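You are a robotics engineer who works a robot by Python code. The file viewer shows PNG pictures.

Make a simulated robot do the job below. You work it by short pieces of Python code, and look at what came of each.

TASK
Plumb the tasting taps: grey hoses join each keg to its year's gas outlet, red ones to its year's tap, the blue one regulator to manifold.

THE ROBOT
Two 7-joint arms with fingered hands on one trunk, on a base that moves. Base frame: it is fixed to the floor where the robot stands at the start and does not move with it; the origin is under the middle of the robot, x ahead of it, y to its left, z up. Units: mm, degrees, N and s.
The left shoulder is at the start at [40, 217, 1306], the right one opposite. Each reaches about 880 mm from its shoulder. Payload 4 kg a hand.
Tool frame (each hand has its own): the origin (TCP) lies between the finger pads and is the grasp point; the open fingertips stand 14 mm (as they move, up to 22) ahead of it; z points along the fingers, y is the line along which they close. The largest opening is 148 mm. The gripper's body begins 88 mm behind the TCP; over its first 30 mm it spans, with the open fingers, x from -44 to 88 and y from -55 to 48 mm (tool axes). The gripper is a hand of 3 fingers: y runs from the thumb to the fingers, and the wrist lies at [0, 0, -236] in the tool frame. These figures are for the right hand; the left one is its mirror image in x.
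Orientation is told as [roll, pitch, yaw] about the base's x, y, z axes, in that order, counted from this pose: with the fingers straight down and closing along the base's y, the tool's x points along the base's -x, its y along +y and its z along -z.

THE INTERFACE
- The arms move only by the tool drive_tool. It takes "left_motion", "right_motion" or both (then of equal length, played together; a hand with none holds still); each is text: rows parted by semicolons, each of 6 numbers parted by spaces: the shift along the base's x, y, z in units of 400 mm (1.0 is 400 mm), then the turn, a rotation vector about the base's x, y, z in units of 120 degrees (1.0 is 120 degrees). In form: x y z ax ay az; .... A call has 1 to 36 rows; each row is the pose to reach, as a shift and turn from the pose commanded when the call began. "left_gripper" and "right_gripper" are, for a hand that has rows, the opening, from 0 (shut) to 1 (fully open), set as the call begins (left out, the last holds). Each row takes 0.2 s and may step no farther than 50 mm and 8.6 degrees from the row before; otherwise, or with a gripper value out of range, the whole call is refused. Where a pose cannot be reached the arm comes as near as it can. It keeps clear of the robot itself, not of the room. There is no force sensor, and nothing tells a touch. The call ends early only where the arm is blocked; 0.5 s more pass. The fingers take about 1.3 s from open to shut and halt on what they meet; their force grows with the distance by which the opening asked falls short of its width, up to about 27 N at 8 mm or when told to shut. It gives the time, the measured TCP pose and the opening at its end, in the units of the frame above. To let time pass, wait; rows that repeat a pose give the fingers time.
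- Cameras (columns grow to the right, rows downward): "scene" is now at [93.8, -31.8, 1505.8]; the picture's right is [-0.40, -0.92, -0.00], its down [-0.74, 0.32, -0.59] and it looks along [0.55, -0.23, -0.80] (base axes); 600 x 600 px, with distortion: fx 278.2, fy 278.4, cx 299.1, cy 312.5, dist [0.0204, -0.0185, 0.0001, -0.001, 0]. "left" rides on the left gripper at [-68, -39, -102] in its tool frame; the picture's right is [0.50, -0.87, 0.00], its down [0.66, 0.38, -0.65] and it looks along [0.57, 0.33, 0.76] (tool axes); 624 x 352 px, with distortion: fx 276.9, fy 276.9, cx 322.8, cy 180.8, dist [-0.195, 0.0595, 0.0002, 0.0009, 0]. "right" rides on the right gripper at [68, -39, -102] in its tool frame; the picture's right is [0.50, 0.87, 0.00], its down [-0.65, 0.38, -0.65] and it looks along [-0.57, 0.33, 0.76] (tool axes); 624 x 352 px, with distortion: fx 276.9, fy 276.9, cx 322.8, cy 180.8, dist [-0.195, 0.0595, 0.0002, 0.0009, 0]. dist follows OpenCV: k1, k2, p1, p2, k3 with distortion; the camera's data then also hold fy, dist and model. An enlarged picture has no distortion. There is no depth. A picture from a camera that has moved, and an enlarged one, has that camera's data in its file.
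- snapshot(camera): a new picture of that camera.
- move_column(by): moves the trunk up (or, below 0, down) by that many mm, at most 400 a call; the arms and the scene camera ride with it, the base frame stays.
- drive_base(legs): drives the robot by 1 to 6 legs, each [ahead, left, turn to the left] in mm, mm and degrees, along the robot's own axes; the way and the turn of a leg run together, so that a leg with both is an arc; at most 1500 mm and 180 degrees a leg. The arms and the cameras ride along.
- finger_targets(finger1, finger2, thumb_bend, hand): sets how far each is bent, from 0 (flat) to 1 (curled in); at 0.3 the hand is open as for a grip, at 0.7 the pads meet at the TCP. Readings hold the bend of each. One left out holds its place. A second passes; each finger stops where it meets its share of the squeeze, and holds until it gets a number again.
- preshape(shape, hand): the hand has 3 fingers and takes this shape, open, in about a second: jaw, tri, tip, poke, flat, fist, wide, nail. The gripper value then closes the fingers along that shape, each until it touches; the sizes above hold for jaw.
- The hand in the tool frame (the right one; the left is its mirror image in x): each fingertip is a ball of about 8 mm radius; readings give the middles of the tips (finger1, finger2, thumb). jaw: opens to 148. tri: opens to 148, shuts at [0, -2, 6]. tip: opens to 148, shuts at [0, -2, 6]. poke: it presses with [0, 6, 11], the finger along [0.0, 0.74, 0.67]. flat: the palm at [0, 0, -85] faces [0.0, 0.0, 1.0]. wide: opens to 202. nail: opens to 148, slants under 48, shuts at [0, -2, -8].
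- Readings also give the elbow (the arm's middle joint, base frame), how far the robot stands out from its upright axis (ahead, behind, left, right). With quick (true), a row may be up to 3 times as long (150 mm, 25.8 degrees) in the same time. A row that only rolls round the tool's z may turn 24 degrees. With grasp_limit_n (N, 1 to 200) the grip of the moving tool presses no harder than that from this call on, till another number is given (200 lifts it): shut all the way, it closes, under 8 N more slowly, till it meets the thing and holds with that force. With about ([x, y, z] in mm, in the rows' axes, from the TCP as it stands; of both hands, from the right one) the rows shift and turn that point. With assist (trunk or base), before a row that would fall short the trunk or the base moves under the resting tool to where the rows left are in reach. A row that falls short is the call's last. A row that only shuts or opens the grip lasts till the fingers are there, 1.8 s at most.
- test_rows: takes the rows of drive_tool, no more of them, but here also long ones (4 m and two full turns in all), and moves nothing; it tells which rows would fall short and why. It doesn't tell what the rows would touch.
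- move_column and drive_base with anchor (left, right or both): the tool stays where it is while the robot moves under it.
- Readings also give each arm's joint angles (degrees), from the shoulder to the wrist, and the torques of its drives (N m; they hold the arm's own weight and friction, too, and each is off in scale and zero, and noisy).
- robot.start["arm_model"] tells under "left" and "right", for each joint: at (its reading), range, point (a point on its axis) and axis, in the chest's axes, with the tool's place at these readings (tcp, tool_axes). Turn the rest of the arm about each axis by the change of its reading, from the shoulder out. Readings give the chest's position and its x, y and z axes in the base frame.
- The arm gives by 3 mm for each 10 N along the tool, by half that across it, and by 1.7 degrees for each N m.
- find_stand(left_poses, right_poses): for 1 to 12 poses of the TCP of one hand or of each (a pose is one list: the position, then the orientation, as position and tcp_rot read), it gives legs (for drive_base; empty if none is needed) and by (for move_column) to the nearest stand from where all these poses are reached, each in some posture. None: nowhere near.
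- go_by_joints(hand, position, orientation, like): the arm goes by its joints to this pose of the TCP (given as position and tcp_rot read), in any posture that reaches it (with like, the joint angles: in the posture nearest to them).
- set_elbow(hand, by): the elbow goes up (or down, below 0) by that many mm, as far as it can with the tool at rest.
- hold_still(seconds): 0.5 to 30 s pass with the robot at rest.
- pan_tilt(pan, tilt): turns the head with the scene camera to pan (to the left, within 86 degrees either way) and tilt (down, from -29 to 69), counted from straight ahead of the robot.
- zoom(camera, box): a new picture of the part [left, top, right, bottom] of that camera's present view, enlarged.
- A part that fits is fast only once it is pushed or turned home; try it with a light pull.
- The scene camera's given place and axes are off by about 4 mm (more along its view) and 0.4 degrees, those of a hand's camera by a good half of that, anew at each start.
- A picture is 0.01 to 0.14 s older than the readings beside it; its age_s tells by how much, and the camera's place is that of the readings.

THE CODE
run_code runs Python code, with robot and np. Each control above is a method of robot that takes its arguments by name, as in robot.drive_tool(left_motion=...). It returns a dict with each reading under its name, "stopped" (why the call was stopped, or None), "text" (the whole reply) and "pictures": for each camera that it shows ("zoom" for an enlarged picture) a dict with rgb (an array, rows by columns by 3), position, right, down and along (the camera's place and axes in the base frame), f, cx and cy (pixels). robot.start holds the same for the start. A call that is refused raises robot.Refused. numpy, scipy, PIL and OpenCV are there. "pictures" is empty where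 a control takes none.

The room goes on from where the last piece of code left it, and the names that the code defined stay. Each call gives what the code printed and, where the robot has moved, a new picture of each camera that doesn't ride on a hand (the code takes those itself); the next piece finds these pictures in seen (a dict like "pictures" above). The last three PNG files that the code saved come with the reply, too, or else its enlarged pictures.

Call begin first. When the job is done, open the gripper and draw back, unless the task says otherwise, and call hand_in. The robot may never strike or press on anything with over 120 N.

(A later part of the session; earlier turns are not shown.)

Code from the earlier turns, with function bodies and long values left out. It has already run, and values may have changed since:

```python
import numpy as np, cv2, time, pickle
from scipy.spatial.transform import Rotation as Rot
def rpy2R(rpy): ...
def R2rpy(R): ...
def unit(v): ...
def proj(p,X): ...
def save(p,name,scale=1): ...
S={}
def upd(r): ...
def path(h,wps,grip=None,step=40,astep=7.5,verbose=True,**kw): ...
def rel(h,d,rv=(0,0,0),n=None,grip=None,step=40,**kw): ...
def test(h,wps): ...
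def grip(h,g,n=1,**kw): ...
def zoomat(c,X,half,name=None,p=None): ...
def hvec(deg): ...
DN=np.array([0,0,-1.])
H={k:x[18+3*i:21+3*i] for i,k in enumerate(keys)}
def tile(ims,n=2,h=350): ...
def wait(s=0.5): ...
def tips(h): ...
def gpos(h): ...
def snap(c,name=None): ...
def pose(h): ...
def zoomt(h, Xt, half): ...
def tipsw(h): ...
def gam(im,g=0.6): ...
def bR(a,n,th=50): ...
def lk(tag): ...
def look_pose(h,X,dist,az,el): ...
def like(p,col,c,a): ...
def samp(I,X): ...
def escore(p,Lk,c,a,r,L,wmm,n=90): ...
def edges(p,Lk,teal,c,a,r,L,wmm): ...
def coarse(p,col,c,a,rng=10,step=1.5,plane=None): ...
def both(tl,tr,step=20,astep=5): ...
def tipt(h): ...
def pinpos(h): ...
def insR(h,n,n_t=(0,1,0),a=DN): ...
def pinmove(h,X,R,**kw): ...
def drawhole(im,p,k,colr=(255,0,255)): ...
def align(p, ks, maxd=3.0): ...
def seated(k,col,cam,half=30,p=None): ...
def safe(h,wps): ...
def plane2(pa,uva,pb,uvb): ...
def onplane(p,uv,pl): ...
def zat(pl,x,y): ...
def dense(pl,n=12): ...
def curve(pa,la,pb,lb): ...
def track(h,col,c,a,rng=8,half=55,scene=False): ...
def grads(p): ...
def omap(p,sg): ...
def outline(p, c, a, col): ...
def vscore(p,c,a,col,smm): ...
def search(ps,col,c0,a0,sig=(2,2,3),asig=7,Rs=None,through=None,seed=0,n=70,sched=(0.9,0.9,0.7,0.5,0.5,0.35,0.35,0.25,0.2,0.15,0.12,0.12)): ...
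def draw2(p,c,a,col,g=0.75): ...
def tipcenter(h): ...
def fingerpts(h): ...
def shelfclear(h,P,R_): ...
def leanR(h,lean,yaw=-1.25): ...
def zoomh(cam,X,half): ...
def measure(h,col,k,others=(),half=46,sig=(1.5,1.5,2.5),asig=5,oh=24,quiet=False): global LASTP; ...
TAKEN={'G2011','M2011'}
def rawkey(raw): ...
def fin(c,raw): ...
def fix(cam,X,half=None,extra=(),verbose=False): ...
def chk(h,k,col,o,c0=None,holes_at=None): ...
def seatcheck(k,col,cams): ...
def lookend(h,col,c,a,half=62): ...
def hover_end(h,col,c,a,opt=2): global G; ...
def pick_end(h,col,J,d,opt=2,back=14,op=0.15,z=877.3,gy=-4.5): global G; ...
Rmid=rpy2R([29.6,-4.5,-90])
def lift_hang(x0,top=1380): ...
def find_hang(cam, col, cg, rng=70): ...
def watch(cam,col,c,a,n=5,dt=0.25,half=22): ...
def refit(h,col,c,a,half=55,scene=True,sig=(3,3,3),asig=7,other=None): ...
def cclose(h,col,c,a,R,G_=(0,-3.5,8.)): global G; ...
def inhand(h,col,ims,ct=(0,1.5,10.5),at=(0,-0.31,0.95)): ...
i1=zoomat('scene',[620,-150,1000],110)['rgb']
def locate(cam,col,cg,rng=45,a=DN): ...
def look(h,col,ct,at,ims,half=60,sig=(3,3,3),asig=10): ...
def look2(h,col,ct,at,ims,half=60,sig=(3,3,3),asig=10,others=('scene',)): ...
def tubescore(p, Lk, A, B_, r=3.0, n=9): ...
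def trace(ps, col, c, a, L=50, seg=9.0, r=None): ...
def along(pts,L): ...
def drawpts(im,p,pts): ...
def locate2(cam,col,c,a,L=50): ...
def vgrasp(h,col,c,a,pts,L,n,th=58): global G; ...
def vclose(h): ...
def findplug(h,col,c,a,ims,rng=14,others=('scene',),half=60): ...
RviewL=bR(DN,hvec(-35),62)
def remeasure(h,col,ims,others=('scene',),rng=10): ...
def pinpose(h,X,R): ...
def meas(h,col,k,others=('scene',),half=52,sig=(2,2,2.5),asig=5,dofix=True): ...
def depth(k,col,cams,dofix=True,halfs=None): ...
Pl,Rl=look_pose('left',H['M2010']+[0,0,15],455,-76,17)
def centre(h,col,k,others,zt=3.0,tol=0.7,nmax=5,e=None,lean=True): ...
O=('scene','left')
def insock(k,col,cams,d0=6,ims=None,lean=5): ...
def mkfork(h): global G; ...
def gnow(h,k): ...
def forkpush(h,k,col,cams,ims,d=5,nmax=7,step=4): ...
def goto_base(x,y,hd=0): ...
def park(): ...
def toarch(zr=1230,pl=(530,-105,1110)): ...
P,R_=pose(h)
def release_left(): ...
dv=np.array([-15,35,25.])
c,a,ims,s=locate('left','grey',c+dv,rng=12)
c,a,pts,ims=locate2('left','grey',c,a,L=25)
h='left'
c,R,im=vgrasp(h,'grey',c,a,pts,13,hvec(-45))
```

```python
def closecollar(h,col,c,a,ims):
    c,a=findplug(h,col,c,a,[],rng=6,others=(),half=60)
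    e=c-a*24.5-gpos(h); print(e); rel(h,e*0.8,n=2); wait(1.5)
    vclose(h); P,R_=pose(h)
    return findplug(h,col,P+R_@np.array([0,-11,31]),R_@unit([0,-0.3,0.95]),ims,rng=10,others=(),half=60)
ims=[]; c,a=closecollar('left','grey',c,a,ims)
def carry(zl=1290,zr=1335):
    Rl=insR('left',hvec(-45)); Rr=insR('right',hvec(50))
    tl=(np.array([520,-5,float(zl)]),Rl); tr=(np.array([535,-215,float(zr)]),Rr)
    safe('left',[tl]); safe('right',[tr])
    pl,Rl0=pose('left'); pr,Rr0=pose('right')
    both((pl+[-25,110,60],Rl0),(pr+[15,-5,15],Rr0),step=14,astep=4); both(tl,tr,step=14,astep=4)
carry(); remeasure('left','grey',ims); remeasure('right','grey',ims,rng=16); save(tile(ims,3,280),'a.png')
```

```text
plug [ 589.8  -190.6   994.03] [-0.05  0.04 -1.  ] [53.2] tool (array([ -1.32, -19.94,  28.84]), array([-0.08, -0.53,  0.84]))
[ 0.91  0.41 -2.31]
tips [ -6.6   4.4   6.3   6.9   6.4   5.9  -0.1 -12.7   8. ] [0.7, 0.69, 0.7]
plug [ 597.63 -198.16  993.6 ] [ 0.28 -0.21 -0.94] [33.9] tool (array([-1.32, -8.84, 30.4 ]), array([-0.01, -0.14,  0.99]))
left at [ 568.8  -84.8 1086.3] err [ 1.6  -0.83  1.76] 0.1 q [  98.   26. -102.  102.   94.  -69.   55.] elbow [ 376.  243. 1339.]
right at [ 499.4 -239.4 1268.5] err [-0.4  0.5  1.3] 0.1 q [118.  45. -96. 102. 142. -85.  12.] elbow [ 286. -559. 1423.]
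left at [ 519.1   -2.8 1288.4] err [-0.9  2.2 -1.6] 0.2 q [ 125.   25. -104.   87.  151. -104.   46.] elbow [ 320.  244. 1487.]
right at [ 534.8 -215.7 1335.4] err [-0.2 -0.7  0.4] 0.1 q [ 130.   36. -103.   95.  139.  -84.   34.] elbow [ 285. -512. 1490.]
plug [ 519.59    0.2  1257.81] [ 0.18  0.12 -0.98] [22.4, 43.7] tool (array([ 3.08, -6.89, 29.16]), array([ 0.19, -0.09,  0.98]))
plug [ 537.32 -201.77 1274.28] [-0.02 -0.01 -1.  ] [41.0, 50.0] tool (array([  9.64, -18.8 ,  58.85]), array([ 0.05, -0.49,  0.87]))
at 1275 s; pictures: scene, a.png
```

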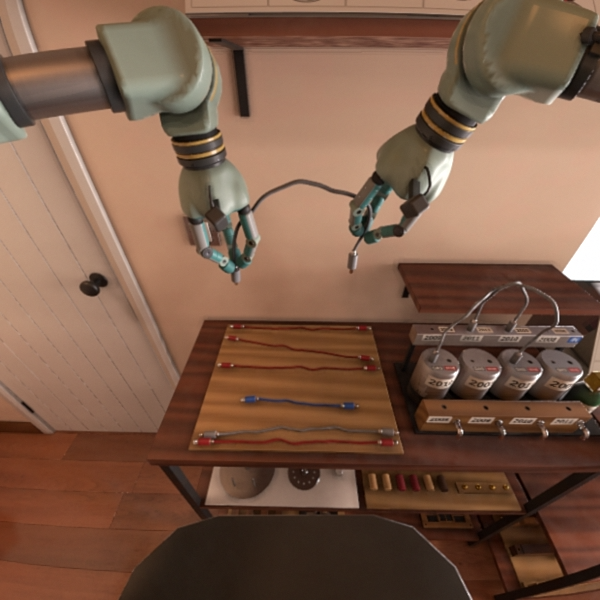

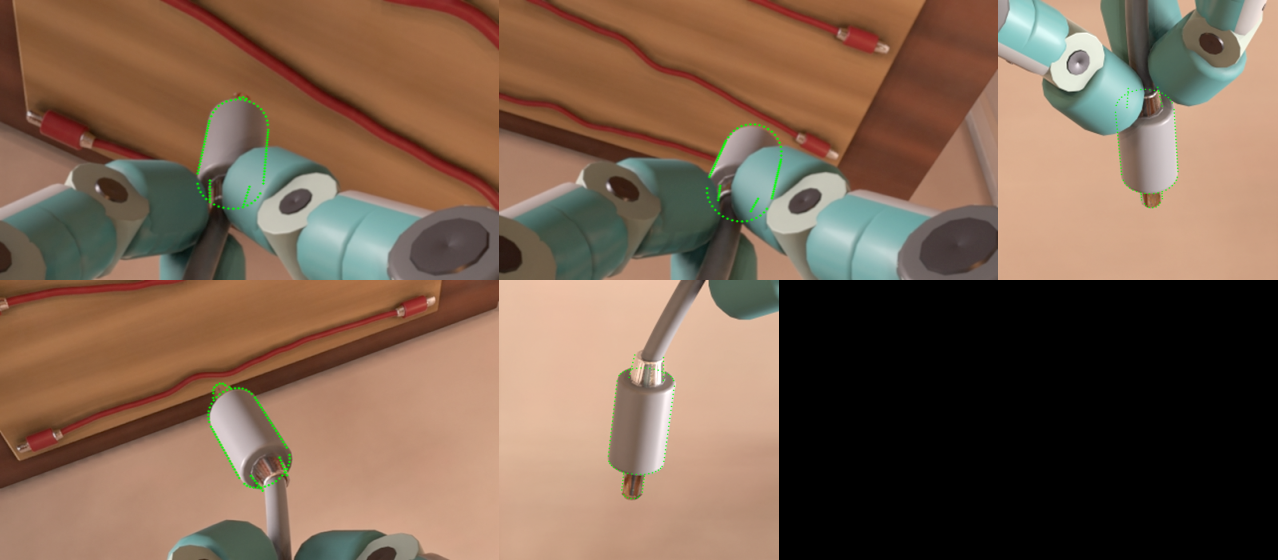

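```python
goto_base(-40,-543); wait(1)
Rl=insR('left',hvec(-40)); Rr=insR('right',hvec(40)); print(R2rpy(Rl),R2rpy(Rr))
tl1=pinpose('left',H['G2008']+[-65,0,150],Rl); tr1=pinpose('right',H['M2008']+[-55,-5,170],Rr)
tl2=pinpose('left',H['G2008']+[-45,0,50],Rl); tr2=pinpose('right',H['M2008']+[-20,-5,70],Rr)
tl3=pinpose('left',H['G2008']+[0,0,-20],Rl); tr3=pinpose('right',H['M2008']+[0,0,-8],Rr)
print(test('left',[tl1,tl2,tl3])); print(test('right',[tr1,tr2,tr3]))
save(tile([zoomat('scene',[560,-560,1130],75)['rgb']],1,600),'a.png')
```

```text
base [-41.4, -546.7, 0.6] None
[   5.49  -11.05 -131.05] [ 29.44  -3.12 -51.76]
every row is in reach
left fingertips at the last pose, as now bent (base frame): [[540.0, -526.0, 1039.0], [550.0, -516.0, 1037.0], [532.0, -510.0, 1034.0]]
every row is in reach
right fingertips at the last pose, as now bent (base frame): [[610.0, -728.0, 1108.0], [618.0, -740.0, 1108.0], [603.0, -743.0, 1098.0]]
at 1281 s; pictures: scene, a.png
```

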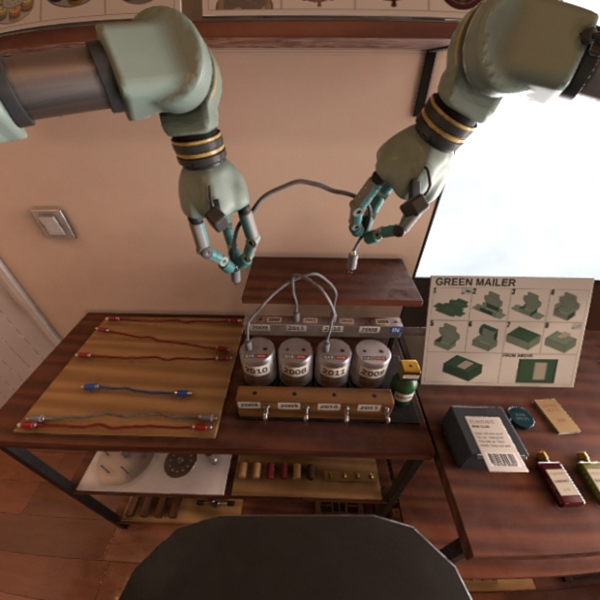

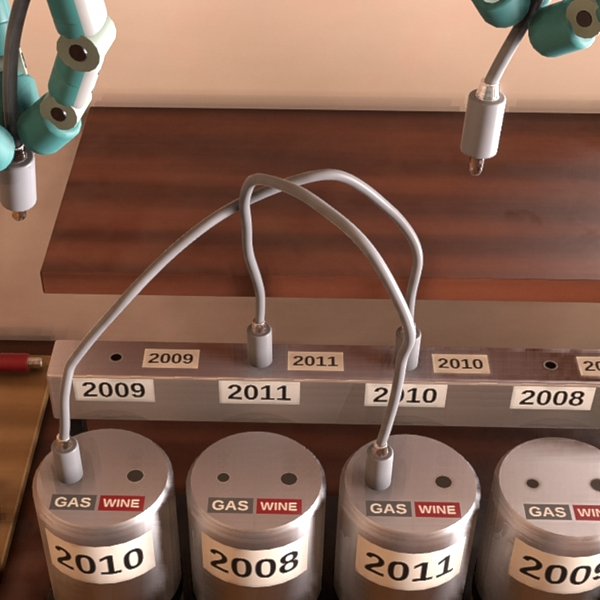

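```python
Rl=bR(DN,hvec(-40),77)
tl1=pinpose('left',H['G2008']+[-65,0,150],Rl); tl2=pinpose('left',H['G2008']+[-35,0,45],Rl)
safe('left',[tl1,tl2])
both(tl1,tr1,step=14,astep=4); both(tl2,tr2,step=10,astep=4); wait(1.5)
ims=[]; remeasure('left','grey',ims); remeasure('right','grey',ims,rng=14)
print(pinpos('left')-H['G2008'],pinpos('right')-H['M2008'])
ims.append(zoomat('scene',[560,-600,1150],110)['rgb'])
save(tile(ims,3,300),'a.png')
```

```text
left at [ 464.3 -520.  1212.6] err [-0.95 -1.18  0.38] 0.1 q [ 119.   20. -104.   98.  134.  -86.   60.] elbow [ 309. -226. 1463.]
right at [ 554.7 -743.4 1287.6] err [ 2.52 -0.69 -1.09] 0.2 q [ 124.   44. -106.   93.  130.  -82.   33.] elbow [ 247. -991. 1447.]
left at [ 494.1 -516.8 1107.3] err [-1.15  2.02  0.08] 0.1 q [ 107.   20. -107.   97.  119.  -79.   58.] elbow [ 339. -226. 1392.]
right at [ 585.4 -743.2 1191.1] err [-1.78 -0.49  2.41] 0.4 q [ 113.   44. -107.   93.  117.  -70.   30.] elbow [ 270. -989. 1400.]
plug [ 495.4  -510.16 1074.48] [ 0.03  0.3  -0.95] [23.6, 33.6] tool (array([  6.07, -10.75,  31.09]), array([ 0.25, -0.38,  0.89]))
plug [ 589.93 -730.21 1129.71] [-0.03 -0.   -1.  ] [51.7, 53.0] tool (array([ 10.08, -19.64,  58.49]), array([ 0.07, -0.51,  0.86]))
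[-41.41  11.86  42.68] [-23.88  -5.25  71.95]
at 1290 s; pictures: scene, a.png
```

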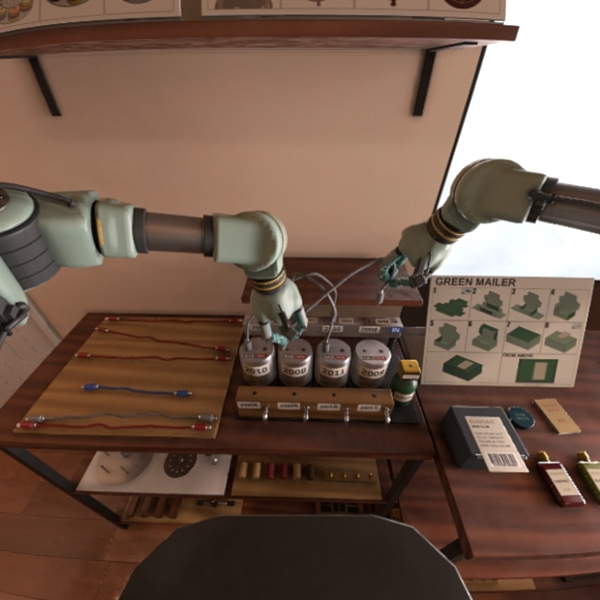

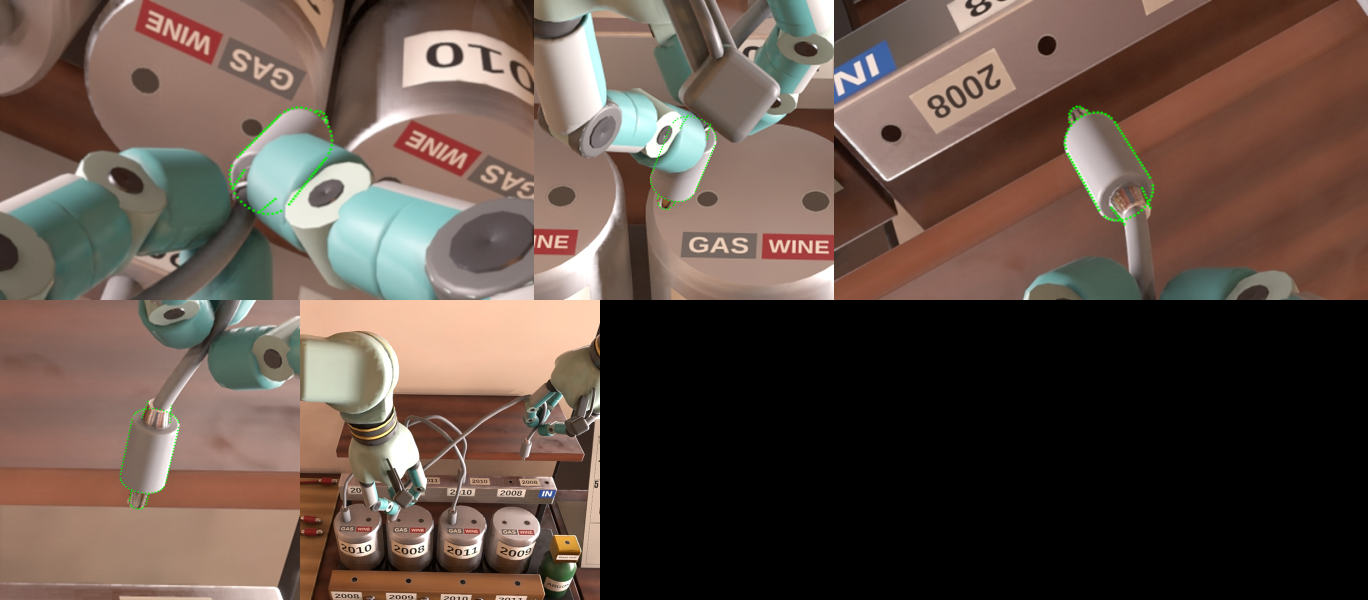

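```python
P,R_=pose('right'); Rr2=insR('right',hvec(55)); wp=[(np.array([555,-700,1170.]),Rr2)]; safe('right',wp); path('right',wp,step=10); wait(1)
h='left'; k='G2008'; remeasure(h,'grey',[])
def blendR(Ra,Rb,f): return Rot.from_rotvec(f*Rot.from_matrix(Rb@Ra.T).as_rotvec()).as_matrix()@Ra
Rl=insR(h,hvec(-45)); print(R2rpy(Rl)); wp=[pinpose(h,H[k]+[-5,0,25],Rl)]; safe(h,wp); path(h,wp,step=8,astep=3); wait(1)
remeasure(h,'grey',[]); e,a,ims=meas(h,'grey',k); ims.append(zoomat('scene',[560,-600,1150],110)['rgb'])
save(tile(ims,3,350),'a.png')
```

```text
right at [ 554.4 -702.1 1169.6] rpy [ 30.8  -3.9 -37.7] err [-0.6 -2.1 -0.4] 0.3 gap 4.1
plug [ 498.01 -514.04 1074.9 ] [ 0.3   0.11 -0.95] [24.4, 24.9] tool (array([ 4.44, -6.6 , 31.94]), array([ 0.28, -0.06,  0.96]))
[   3.74  -16.16 -136.04]
left at [ 539.2 -517.3 1090.5] rpy [   3.6  -16.1 -135.9] err [ 0.2  -2.54  0.33] 0.2 gap 3.9
plug [ 535.42 -517.69 1056.63] [-0.05 -0.01 -1.  ] [21.1, 38.1] tool (array([ 5.39, -6.04, 32.83]), array([ 0.23, -0.09,  0.97]))
G2008 pin-hole [-3.11 -3.15 22.96] lean [-4.35 -0.74] in hand [ 5.71 -5.48 33.77] [ 0.21 -0.11  0.97] sc [21, 39] holes [5, 4] tq [18.97, 0.36, 6.54, 0.64]
at 1296 s; pictures: scene, a.png
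```

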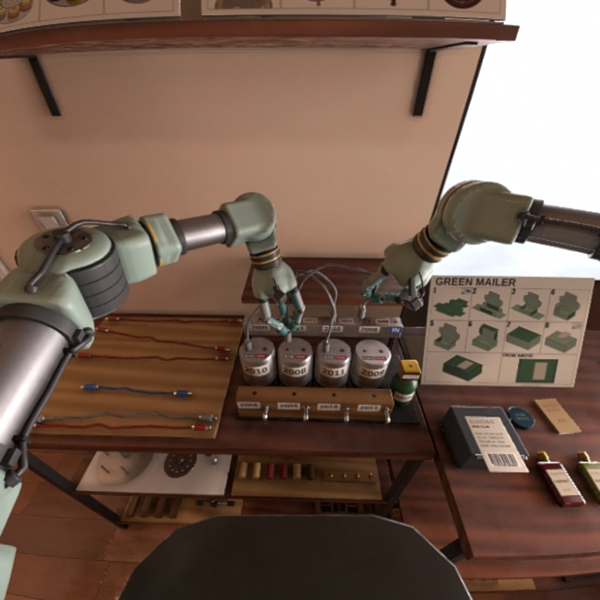

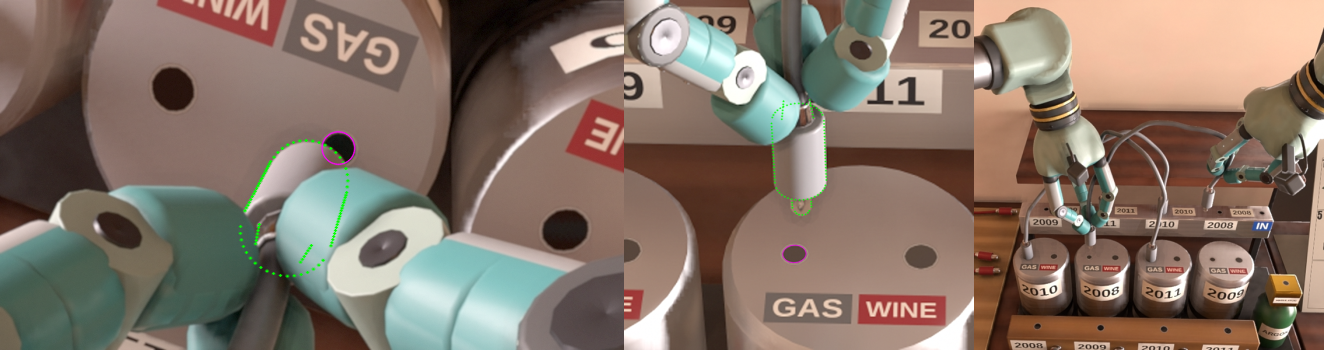

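```python
P,R_=pose(h); Pf=P+[3,3,-23-11.5-5]
FP=fingerpts(h)@R_.T+Pf; print(shelfclear(h,Pf,R_)); i=np.argsort(-FP[:,0])[:4]; print(FP[i].round())
pr=snap('right'); print(proj(pr,H[k]),pr['position'])
save(tile([gam(pr['rgb'])],1,450),'a.png')
```

```text
23.777728902591917
[[ 594. -485. 1127.]
 [ 594. -487. 1119.]
 [ 593. -489. 1111.]
 [ 593. -490. 1103.]]
[436.08 -54.19] [ 444.54 -724.72 1232.16]
at 1296 s; pictures: a.png
```

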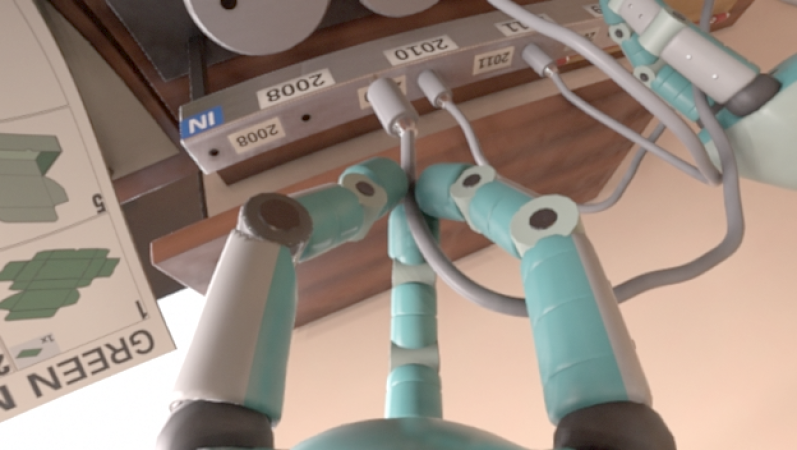

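```python
def align_in(h,col,k,n,others=('scene',),zt=3.0,relean=True,nmax=6):
    # put the pin on the scene ray through the hole, zt above it
    v=unit(H[k]-seen_pos()); off=-v*zt/abs(v[2]) if len(others)==1 else np.array([0,0,zt]); ims=[]
    e,a,ims=meas(h,col,k,others)
    for i in range(nmax):
        d=off-e; lean=np.degrees(np.hypot(a[0],a[1]))
        if len(others)==1: dp=d-v*(d@v); good=np.linalg.norm(dp)<0.7 and abs(d@v)<2
        else: good=np.hypot(d[0],d[1])<0.7 and abs(d[2])<1.5
        if good and lean<4.5: break
        if relean and lean>3 and i<3:
            P,R_=pose(h); ax=np.cross(a,DN); Rn=Rot.from_rotvec(ax*0.8).as_matrix()@R_; X=P+R_@tipt(h)+d+[0,0,1.5 if i==0 else 0]
            wp=[pinpose(h,X,Rn)]; safe(h,wp); path(h,wp,step=6,astep=2,verbose=False)
        else: rel(h,d*0.9,n=3)
        wait(1.0); e,a,ims=meas(h,col,k,others)
    return e,a,ims,off
def seen_pos(): return snap('scene')['position']
e,a,ims,off=align_in(h,'grey',k,None); print(off); save(tile(ims,2,400),'a.png')
```

```text
G2008 pin-hole [-3.14 -3.06 22.93] lean [-4.32 -0.52] in hand [ 5.71 -5.49 33.84] [ 0.21 -0.11  0.97] sc [21, 39] holes [5, 4] tq [18.97, 0.36, 6.54, 0.64]
G2008 pin-hole [-2.28  0.68  4.59] lean [ 0.34 -0.76] in hand [ 5.36 -5.77 33.55] [ 0.23 -0.08  0.97] sc [22, 29] holes [3, 2] tq [18.84, -0.04, 6.92, -0.07]
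G2008 pin-hole [-3.25  0.56  2.6 ] lean [-0.62  0.21] in hand [ 5.51 -5.53 33.74] [ 0.23 -0.11  0.97] sc [21, 31] holes [3, 2] tq [18.7, -0.54, 6.76, 0.69]
G2008 pin-hole [-2.29 -0.74  3.1 ] lean [ 0.56 -0.4 ] in hand [ 5.46 -5.72 33.84] [ 0.23 -0.09  0.97] sc [22, 28] holes [3, 2] tq [18.52, 0.16, 6.93, 1.05]
[-2.71 -0.19  3.  ]
at 1302 s; pictures: scene, a.png
```

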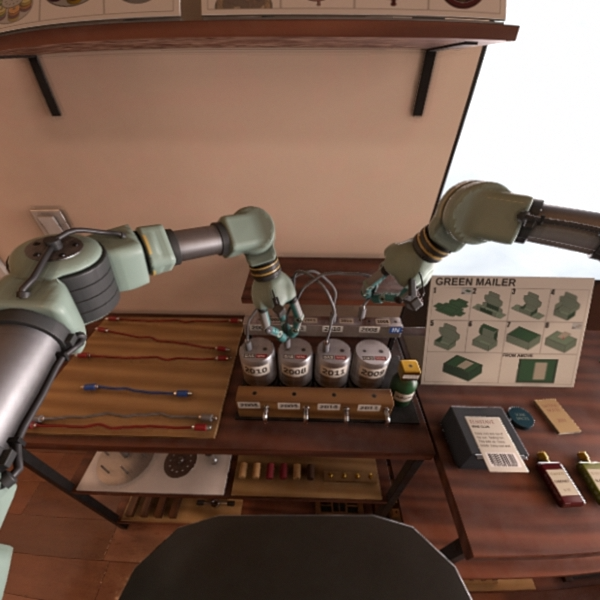

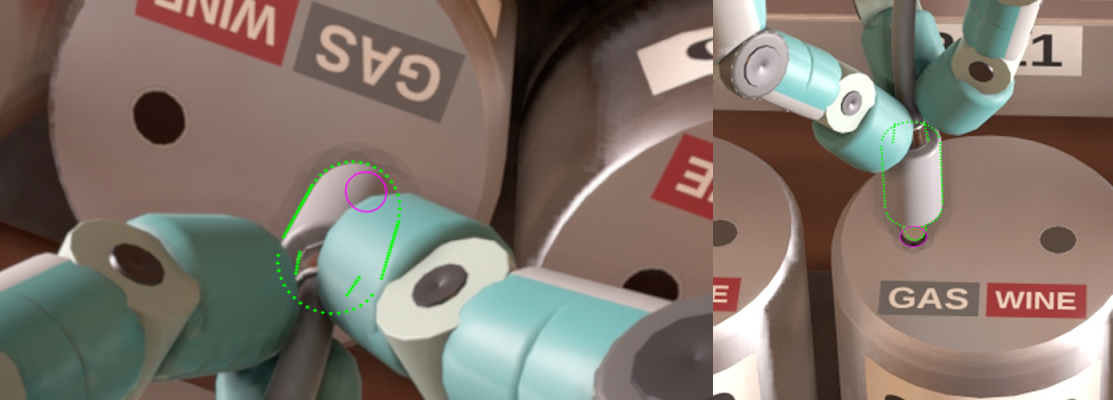

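```python
def pushhome(h,col,k,e,steps=(4,4,4,4,3,3,3,3),lim=9.5,cams=None):
    # e: measured pin offset now; returns total commanded descent below first touch
    P0=pose(h)[0]; t0=S[h+'_joint torques'][0]; T0=P0-e
    rel(h,[-e[0]*1.1,-e[1],-e[2]-1.5],n=4); wait(0.5); tot=1.5; log=[]
    for dz in steps:
        P=pose(h)[0]-T0; dt=t0-S[h+'_joint torques'][0]; print('  tcp',P.round(1),'dtq %.1f'%dt)
        if dt>lim: break
        rel(h,[np.clip(-P[0]*0.7,-2,2),np.clip(-P[1]*0.7,-2,2),-dz],n=3); wait(0.5); tot+=dz
    else:
        P=pose(h)[0]-T0; dt=t0-S[h+'_joint torques'][0]; print('  tcp',P.round(1),'dtq %.1f'%dt)
    return tot,P,t0
tot,Pp,t0=pushhome(h,'grey',k,e,steps=(4,4),lim=9.5)
ims=[]; insock(k,'grey',['left','scene'],6,ims); save(tile(ims,2,400),'a.png')
```

```text
tcp [-1.6  0.7 -1.4] dtq -0.7
  tcp [-0.1  0.1 -4.8] dtq 1.4
  tcp [-1.7  0.6 -7. ] dtq 1.8
G2008 depth 4.9 lean 4.3 0.1 sc [24, 29]
at 1307 s; pictures: scene, a.png
```

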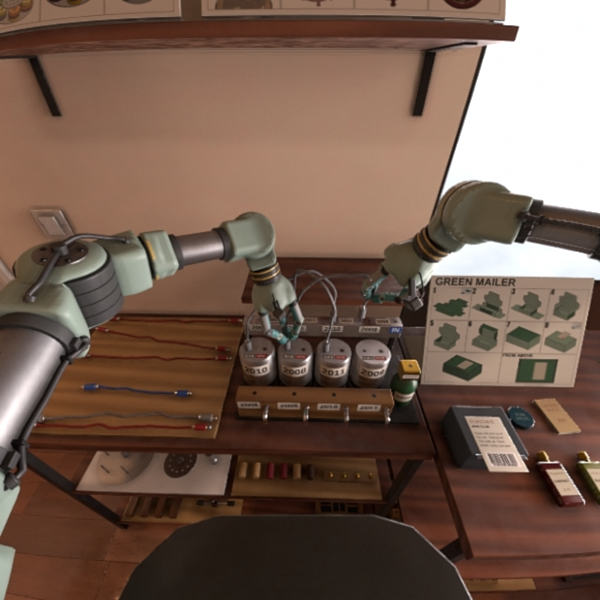

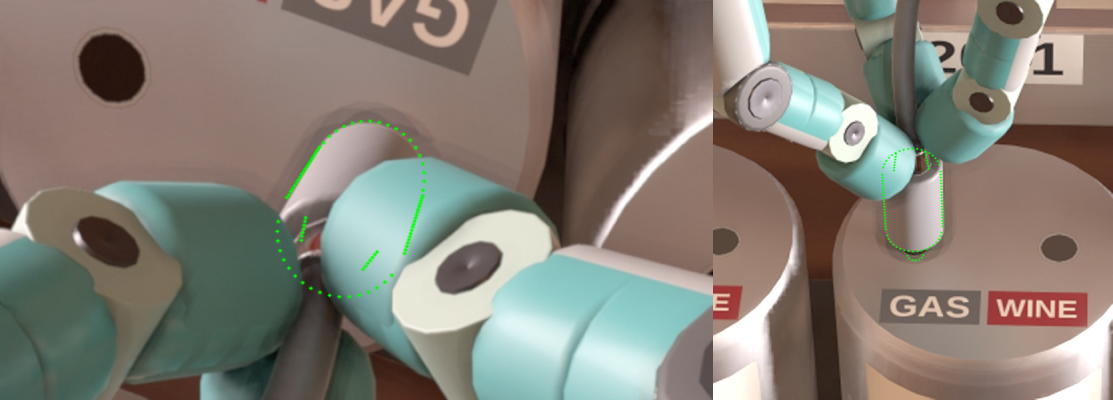

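```python
def pushmore(h,T0,t0,steps=(4,4,3,3,3,3),lim=9.5):
    tot=0
    for dz in steps:
        P=pose(h)[0]-T0
        rel(h,[np.clip(-P[0]*0.7,-2,2),np.clip(-P[1]*0.7,-2,2),-dz],n=3); wait(0.5); tot+=dz
        P=pose(h)[0]-T0; dt=t0-S[h+'_joint torques'][0]; print('  tcp',P.round(1),'dtq %.1f'%dt,tips(h).ravel())
        if dt>lim: break
    return tot
T0=pose(h)[0]-Pp+[0.7,0,0]
tot=pushmore(h,T0,t0)
fix(h,H[k]+[-10,0,0],110); fix('scene',H[k],45)
save(tile([draw2(zoomh(h,H[k]+[0,0,16],36),H[k]+[0,0,12.7],DN,'grey'),draw2(zoomh('scene',H[k]+[0,0,16],11),H[k]+[0,0,12.7],DN,'grey')],2,400),'a.png')
```

```text
tcp [-1.6 -0.1 -8. ] dtq 3.3 [ -6.8   4.4   5.4   6.9   6.4   5.9  -0.5 -10.5   6.9]
  tcp [ -1.8   0.9 -10.4] dtq 5.4 [-5.7  7.2  6.2  6.8  8.   6.7 -0.1 -8.4  7.2]
  tcp [ -0.9  -0.3 -11.7] dtq 5.7 [-7.6  4.2  5.4  7.1  9.1  6.9 -0.7 -7.9  6.1]
  tcp [ -1.3   2.4 -11.8] dtq 7.4 [-8.8  5.3  6.1  8.  11.4  8.   0.5 -5.2  7. ]
  tcp [  0.3   2.1 -13. ] dtq 9.9 [-8.5  2.3  4.9  8.8  6.8  6.8  0.8 -6.7  6.4]
at 1316 s; pictures: scene, a.png
```

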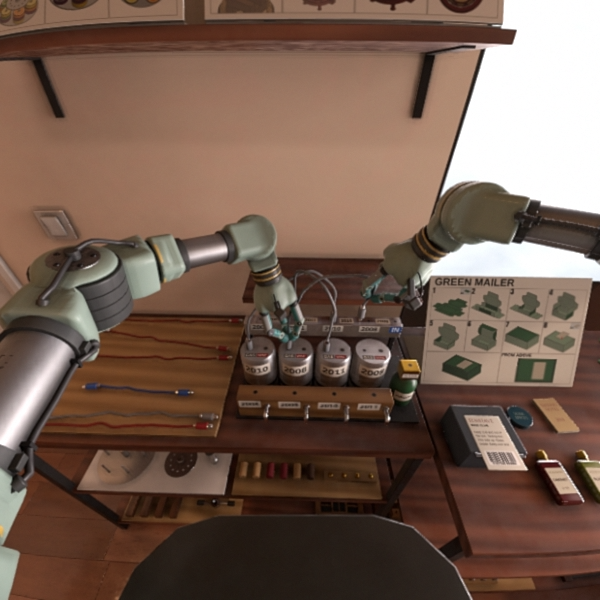

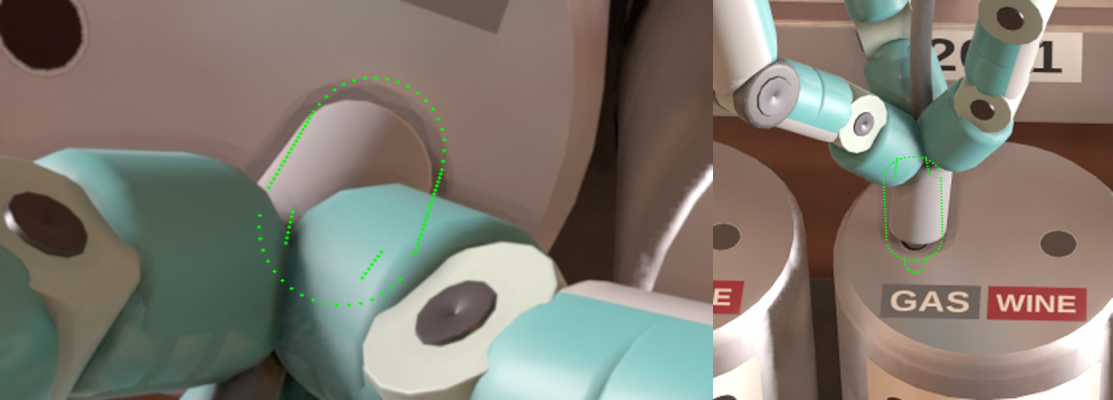

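```python
rel(h,[0,0,13],n=4); wait(0.6); print(pose(h)[0]-T0,t0-S[h+'_joint torques'][0],tips(h).ravel())
ims=[]; d,c,a=insock(k,'grey',['left','scene'],5,ims); print('tips mid rel axis',tipsw(h).mean(0)-H[k], tipsw(h)-H[k]); save(tile(ims,2,500),'a.png')
```

```text
[ 2.36  0.66 -9.64] 0.16999999999999815 [-9.6  2.   6.5  9.   5.6  6.8 -0.2 -8.6  6.2]
Traceback (most recent call last):
  File "code181", line 2, in <module>
    ims=[]; d,c,a=insock(k,'grey',['left','scene'],5,ims); print('tips mid rel axis',tipsw(h).mean(0)-H[k], tipsw(h)-H[k]); save(tile(ims,2,500),'a.png')
                  ~~~~~~^^^^^^^^^^^^^^^^^^^^^^^^^^^^^^^^^
  File "code158", line 13, in insock
    c,a=ca(x); print(k,'depth %.1f lean %.1f %.1f'%tuple(x[:3]),'sc',[round(float(vscore(p,c,a,col,0.3))) for p in ps])
                                                                      ~~~~~^^^^^^^^^^^^^^^^^^^^^^^^^^^^^^
ValueError: cannot convert float NaN to integer
at 1318 s; pictures: scene, 2130_zoom.png, 2132_zoom.png, 2134_zoom.png
```

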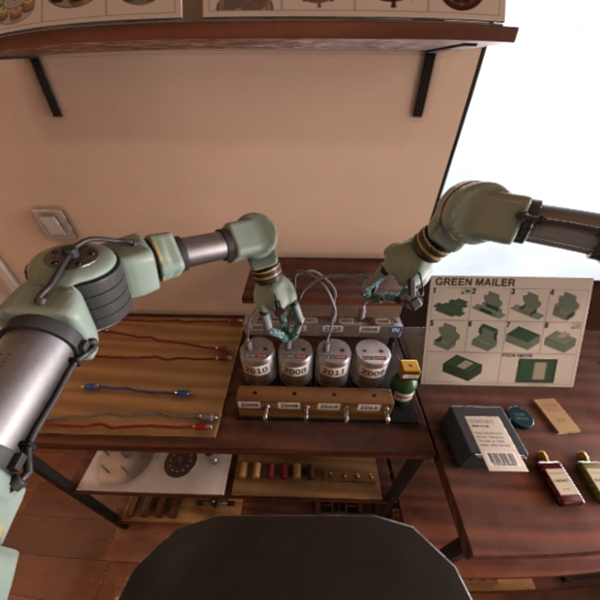

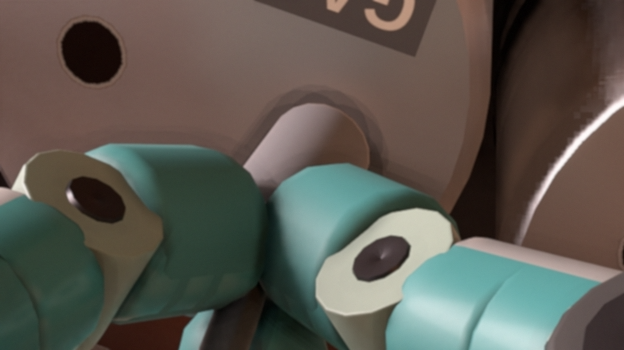

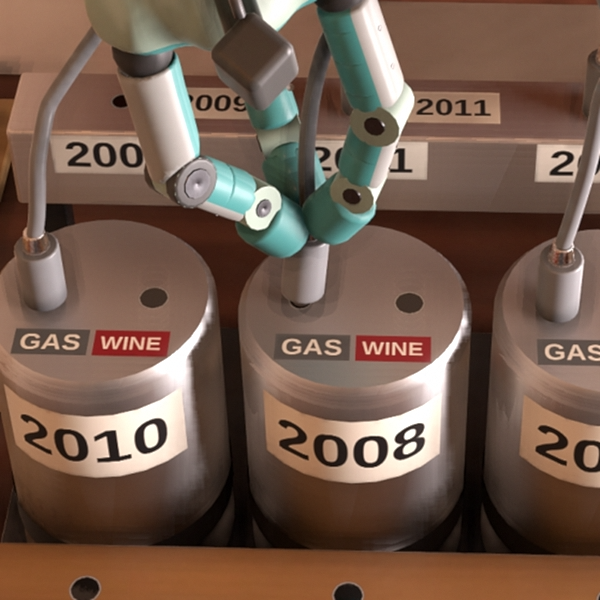

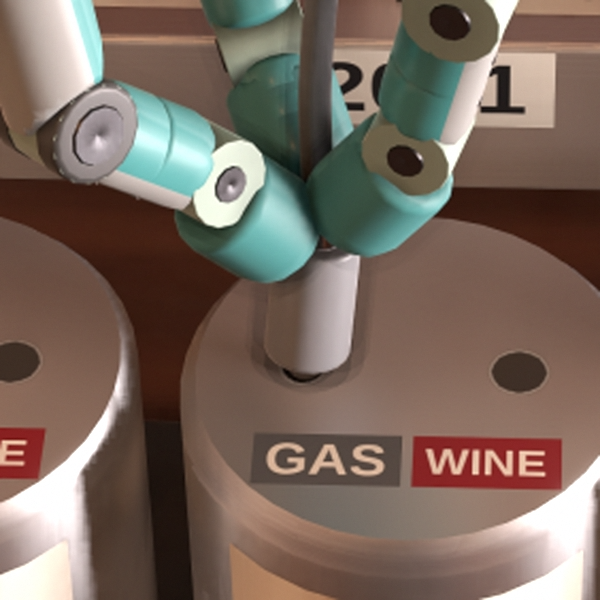

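```python
_vs=vscore
def vscore(p,c,a,col,s):
    with np.errstate(all='ignore'):
        try: v=_vs(p,c,a,col,s)
        except Exception: return -5.0
    return float(v) if np.isfinite(v) else -5.0
ims=[]; d,c,a=insock(k,'grey',['left','scene'],5,ims); print('tips mid rel axis',tipsw(h).mean(0)-H[k], tipsw(h)-H[k]); save(tile(ims,2,500),'a.png')
```

```text
G2008 depth 3.8 lean 13.9 -2.3 sc [27, 5]
tips mid rel axis [ 7.18 -2.44 41.29] [[  2.22 -10.33  43.69]
 [ 17.85  -0.51  39.38]
 [  1.47   3.52  40.79]]
at 1318 s; pictures: a.png
```

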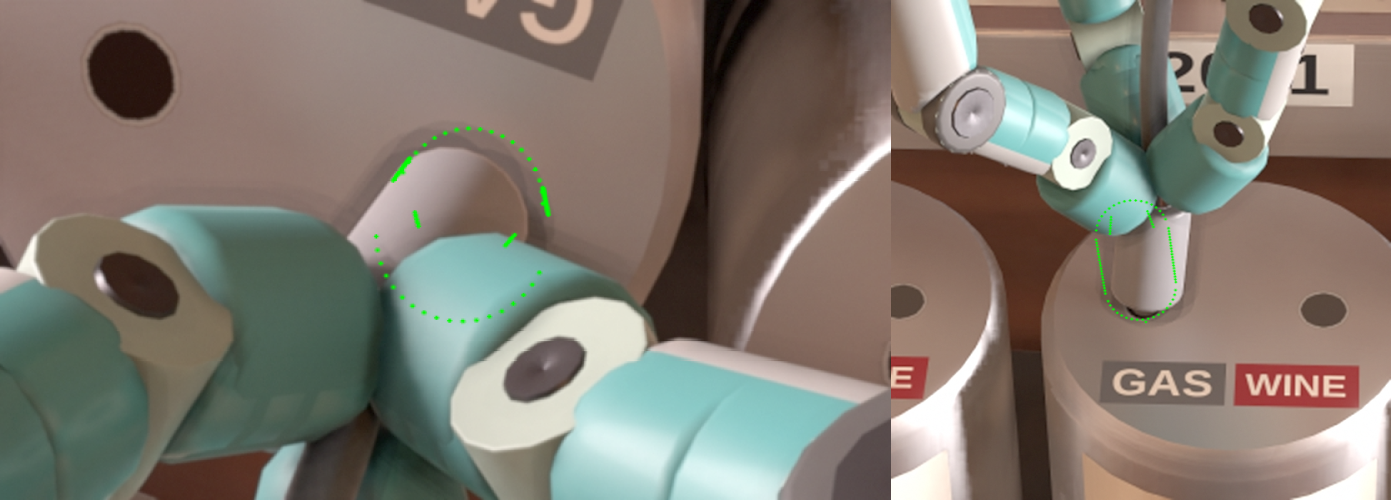

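```python
def tipsrel(h,k):
    fix(h,H[k]+[-10,0,0],110); V=zoomt(h,[0,0,20],50); P,R_=V['tcp']; return P+R_@tips(h).mean(0)-H[k]
def pushtips(h,k,t0,steps=(0,4,4,4,3,3,3,3,3),lim=9.5,zseat=33.5):
    tot=0; P=tipsrel(h,k); print('  start',P.round(1))
    for dz in steps:
        m=6 if dz==0 else 2.5
        rel(h,[np.clip(-P[0]*0.85,-m,m),np.clip(-P[1]*0.85,-m,m),-dz],n=3); wait(0.5); tot+=dz
        P=tipsrel(h,k); dt=t0-S[h+'_joint torques'][0]; print('  tips',P.round(1),'dtq %.1f'%dt,tips(h).ravel())
        if dt>lim: break
    return tot,P
def seatpic(k,col,cams):
    ims=[]
    for cam in cams:
        fix(cam,H[k]+([0,0,0] if cam=='scene' else [-10,0,0]),45 if cam=='scene' else 110)
        ims.append(draw2(zoomh(cam,H[k]+[0,0,16],11 if cam=='scene' else 34),H[k]+[0,0,12.7],DN,col))
    return ims
tot,P=pushtips(h,k,t0); save(tile(seatpic(k,'grey',[h,'scene']),2,400),'a.png')
```

```text
start [ 7.2 -2.4 41.3]
  tips [ 2.5 -1.6 41.2] dtq 1.5 [-9.6  2.   6.5  9.   5.6  6.8  0.1 -8.   7.2]
  tips [ 2.  -1.2 40.8] dtq 5.1 [-8.8  2.2  5.4  8.8  5.4  6.4  0.3 -7.   6.2]
  tips [ 1.   0.1 39.1] dtq 7.0 [-8.8  2.2  5.4  9.2  5.7  6.5  0.3 -7.   6.2]
  tips [ 1.   0.2 34.9] dtq 6.6 [-8.7  3.5  6.   8.7  6.2  6.7  0.3 -7.   6.2]
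  tips [ 0.5  1.  35. ] dtq 9.8 [-8.7  3.5  6.   8.9  5.2  5.5  0.3 -7.   6.2]
at 1326 s; pictures: scene, a.png
```

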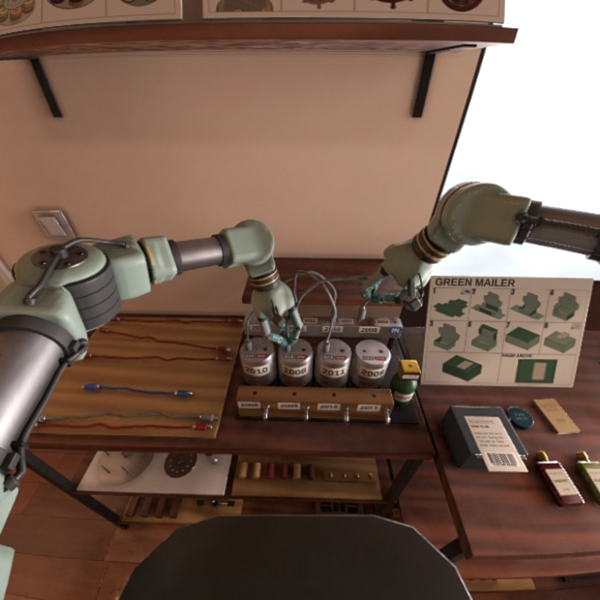

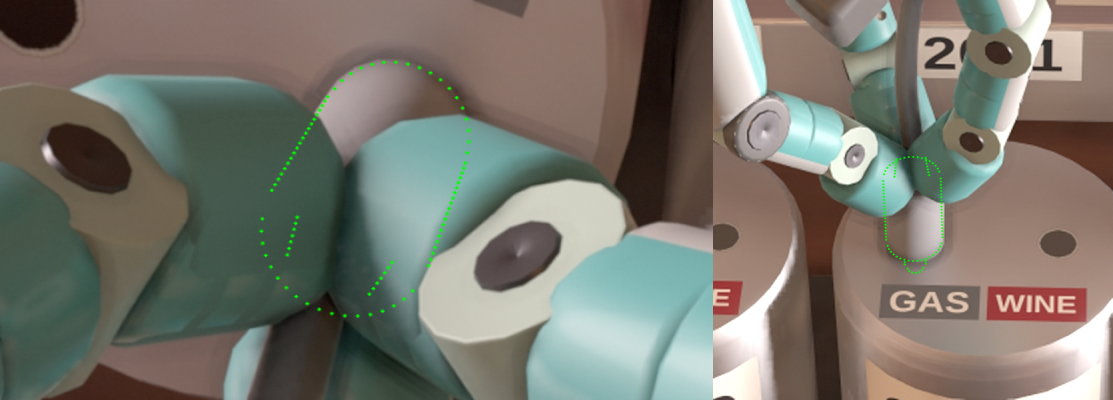

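```python
TAKEN.add('G2008')
rel(h,[0,0,13],n=4); wait(0.3); grip(h,0.25,2); wait(0.3)
rel(h,[-28,22,8],n=4); rel(h,[-70,5,30],n=6); wait(0.5)
i1=zoomat('scene',[540,-560,1130],100)['rgb']
Pl,Rl=look_pose('left',H['M2008']+[0,0,15],520,-70,16); P,R_=pose('left'); print(Pl,R2rpy(Rl))
wp=[(P+[-20,130,50],R_),(Pl+[-10,20,40],Rl),(Pl,Rl)]; print(test('left',wp)); save(i1,'a.png')
```

```text
Traceback (most recent call last):
  File "code184", line 2, in <module>
    rel(h,[0,0,13],n=4); wait(0.3); grip(h,0.25,2); wait(0.3)
                         ~~~~^^^^^
  File "code23", line 8, in wait
    def wait(s=0.5): return upd(robot.hold_still(seconds=s))
                                ~~~~~~~~~~~~~~~~^^^^^^^^^^^
Refused: 0.3 is not a number from 0.5 to 30
at 1327 s; pictures: scene
```

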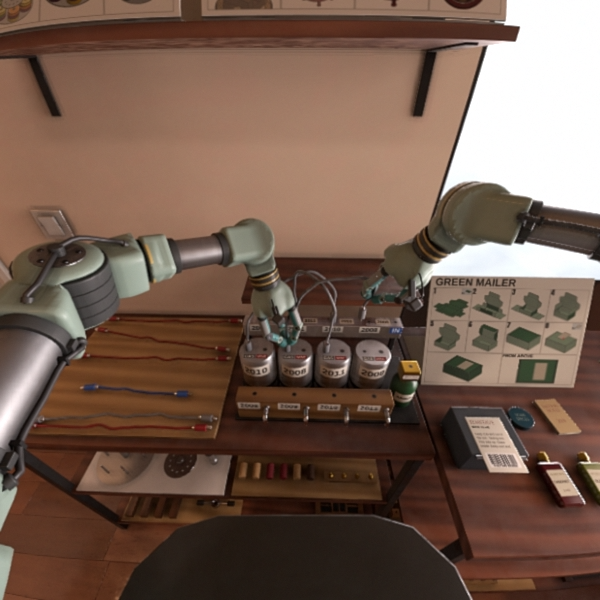

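```python
def wait(s=0.5): return upd(robot.hold_still(seconds=max(0.5,float(s))))
print(t0-S[h+'_joint torques'][0]); grip(h,0.25,2); wait()
rel(h,[-28,22,8],n=4); rel(h,[-70,5,30],n=6); wait(0.5)
i1=zoomat('scene',[540,-560,1130],100)['rgb']
Pl,Rl=look_pose('left',H['M2008']+[0,0,15],520,-70,16); P,R_=pose('left'); print(Pl,R2rpy(Rl))
wp=[(P+[-20,130,50],R_),(Pl+[-10,20,40],Rl),(Pl,Rl)]; print(test('left',wp)); save(i1,'a.png')
```

```text
0.5399999999999991
[ 483.65 -369.24 1149.75] [ 18.12  28.31 144.61]
every row is in reach
left fingertips at the last pose, as now bent (base frame): [[460.0, -369.0, 1136.0], [493.0, -392.0, 1158.0], [503.0, -353.0, 1137.0]]
at 1333 s; pictures: scene, a.png
```

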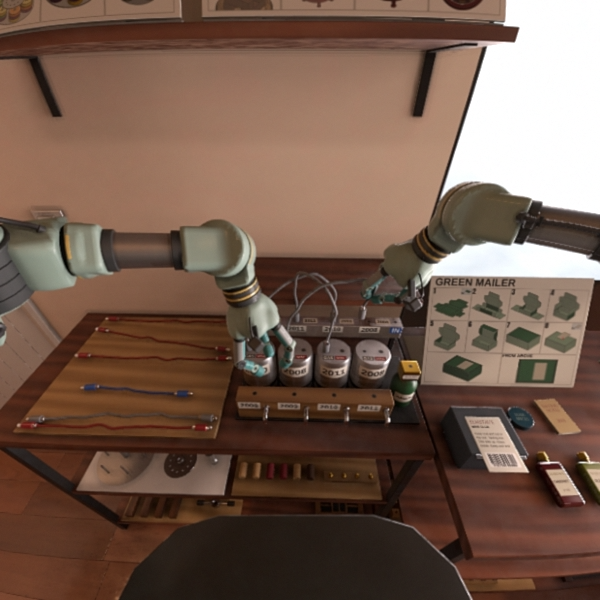

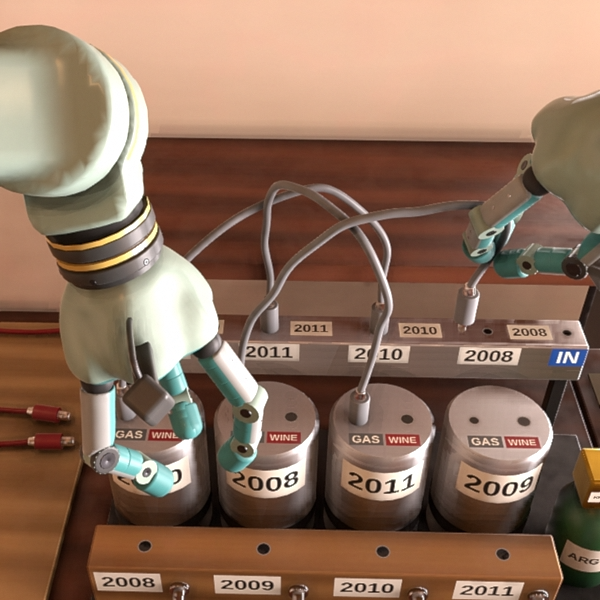

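```python
Pl,Rl=look_pose('left',H['M2008']+[0,0,15],470,-62,15); print(Pl,R2rpy(Rl))
wp=[(P+[-25,40,50],R_),(Pl,Rl)]; safe('left',wp); path('left',wp,step=20); grip('left',0.7,2)
h='right'; k='M2008'; remeasure(h,'grey',[],rng=14); Rr=insR(h,hvec(40))
wp=[pinpose(h,H[k]+[-25,0,45],Rr)]; safe(h,wp); path(h,wp,step=8,astep=3,verbose=False); wait(1.5); remeasure(h,'grey',[]); Rr=insR(h,hvec(40))
pinmove(h,H[k]+[-10,0,9],Rr,step=8,verbose=False); wait(2); remeasure(h,'grey',[])
e,a,ims=meas(h,'grey',k,others=O)
print(tipsw(h),shelfclear(h,*pose(h))); insock('G2008','grey',['left','scene'],11.3,ims,lean=2)
save(tile(ims,3,330),'a.png')
```

```text
[ 457.27 -431.86 1130.19] [ 18.77  29.14 152.92]
left at [ 457.9 -431.3 1128.7] rpy [ 18.9  29.  153.2] err [ 0.63  0.56 -1.49] 0.3 gap 38.8
plug [ 559.27 -686.2  1108.04] [-0.   -0.02 -1.  ] [41.5, 45.5] tool (array([  9.98, -19.45,  59.08]), array([ 0.06, -0.53,  0.85]))
plug [ 586.47 -726.14 1103.34] [-0.03 -0.02 -1.  ] [43.2, 52.0] tool (array([  9.4, -20.5,  59. ]), array([ 0.06, -0.55,  0.84]))
right at [ 593.2 -736.9 1125.7] rpy [ 33.4  -3.3 -52.3] err [-1.44  1.88 -2.12] 0.3 gap 4.0
plug [ 600.15 -723.82 1066.08] [-0.02  0.01 -1.  ] [45.3, 49.9] tool (array([ 10.06, -21.16,  56.71]), array([ 0.08, -0.56,  0.83]))
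M2008 pin-hole [-12.2    1.19   7.37] lean [-0.3   0.59] in hand [  9.74 -21.24  58.08] [ 0.07 -0.55  0.83] sc [44, 46, 44] holes [1, 4, 5] tq [17.87, -1.3, 6.91, 0.34]
[[ 595.94 -726.75 1123.5 ]
 [ 604.6  -738.9  1123.79]
 [ 590.09 -741.69 1112.67]] 22.250165054004487
G2008 depth 11.5 lean -0.5 1.5 sc [35, 33]
at 1346 s; pictures: scene, a.png
```

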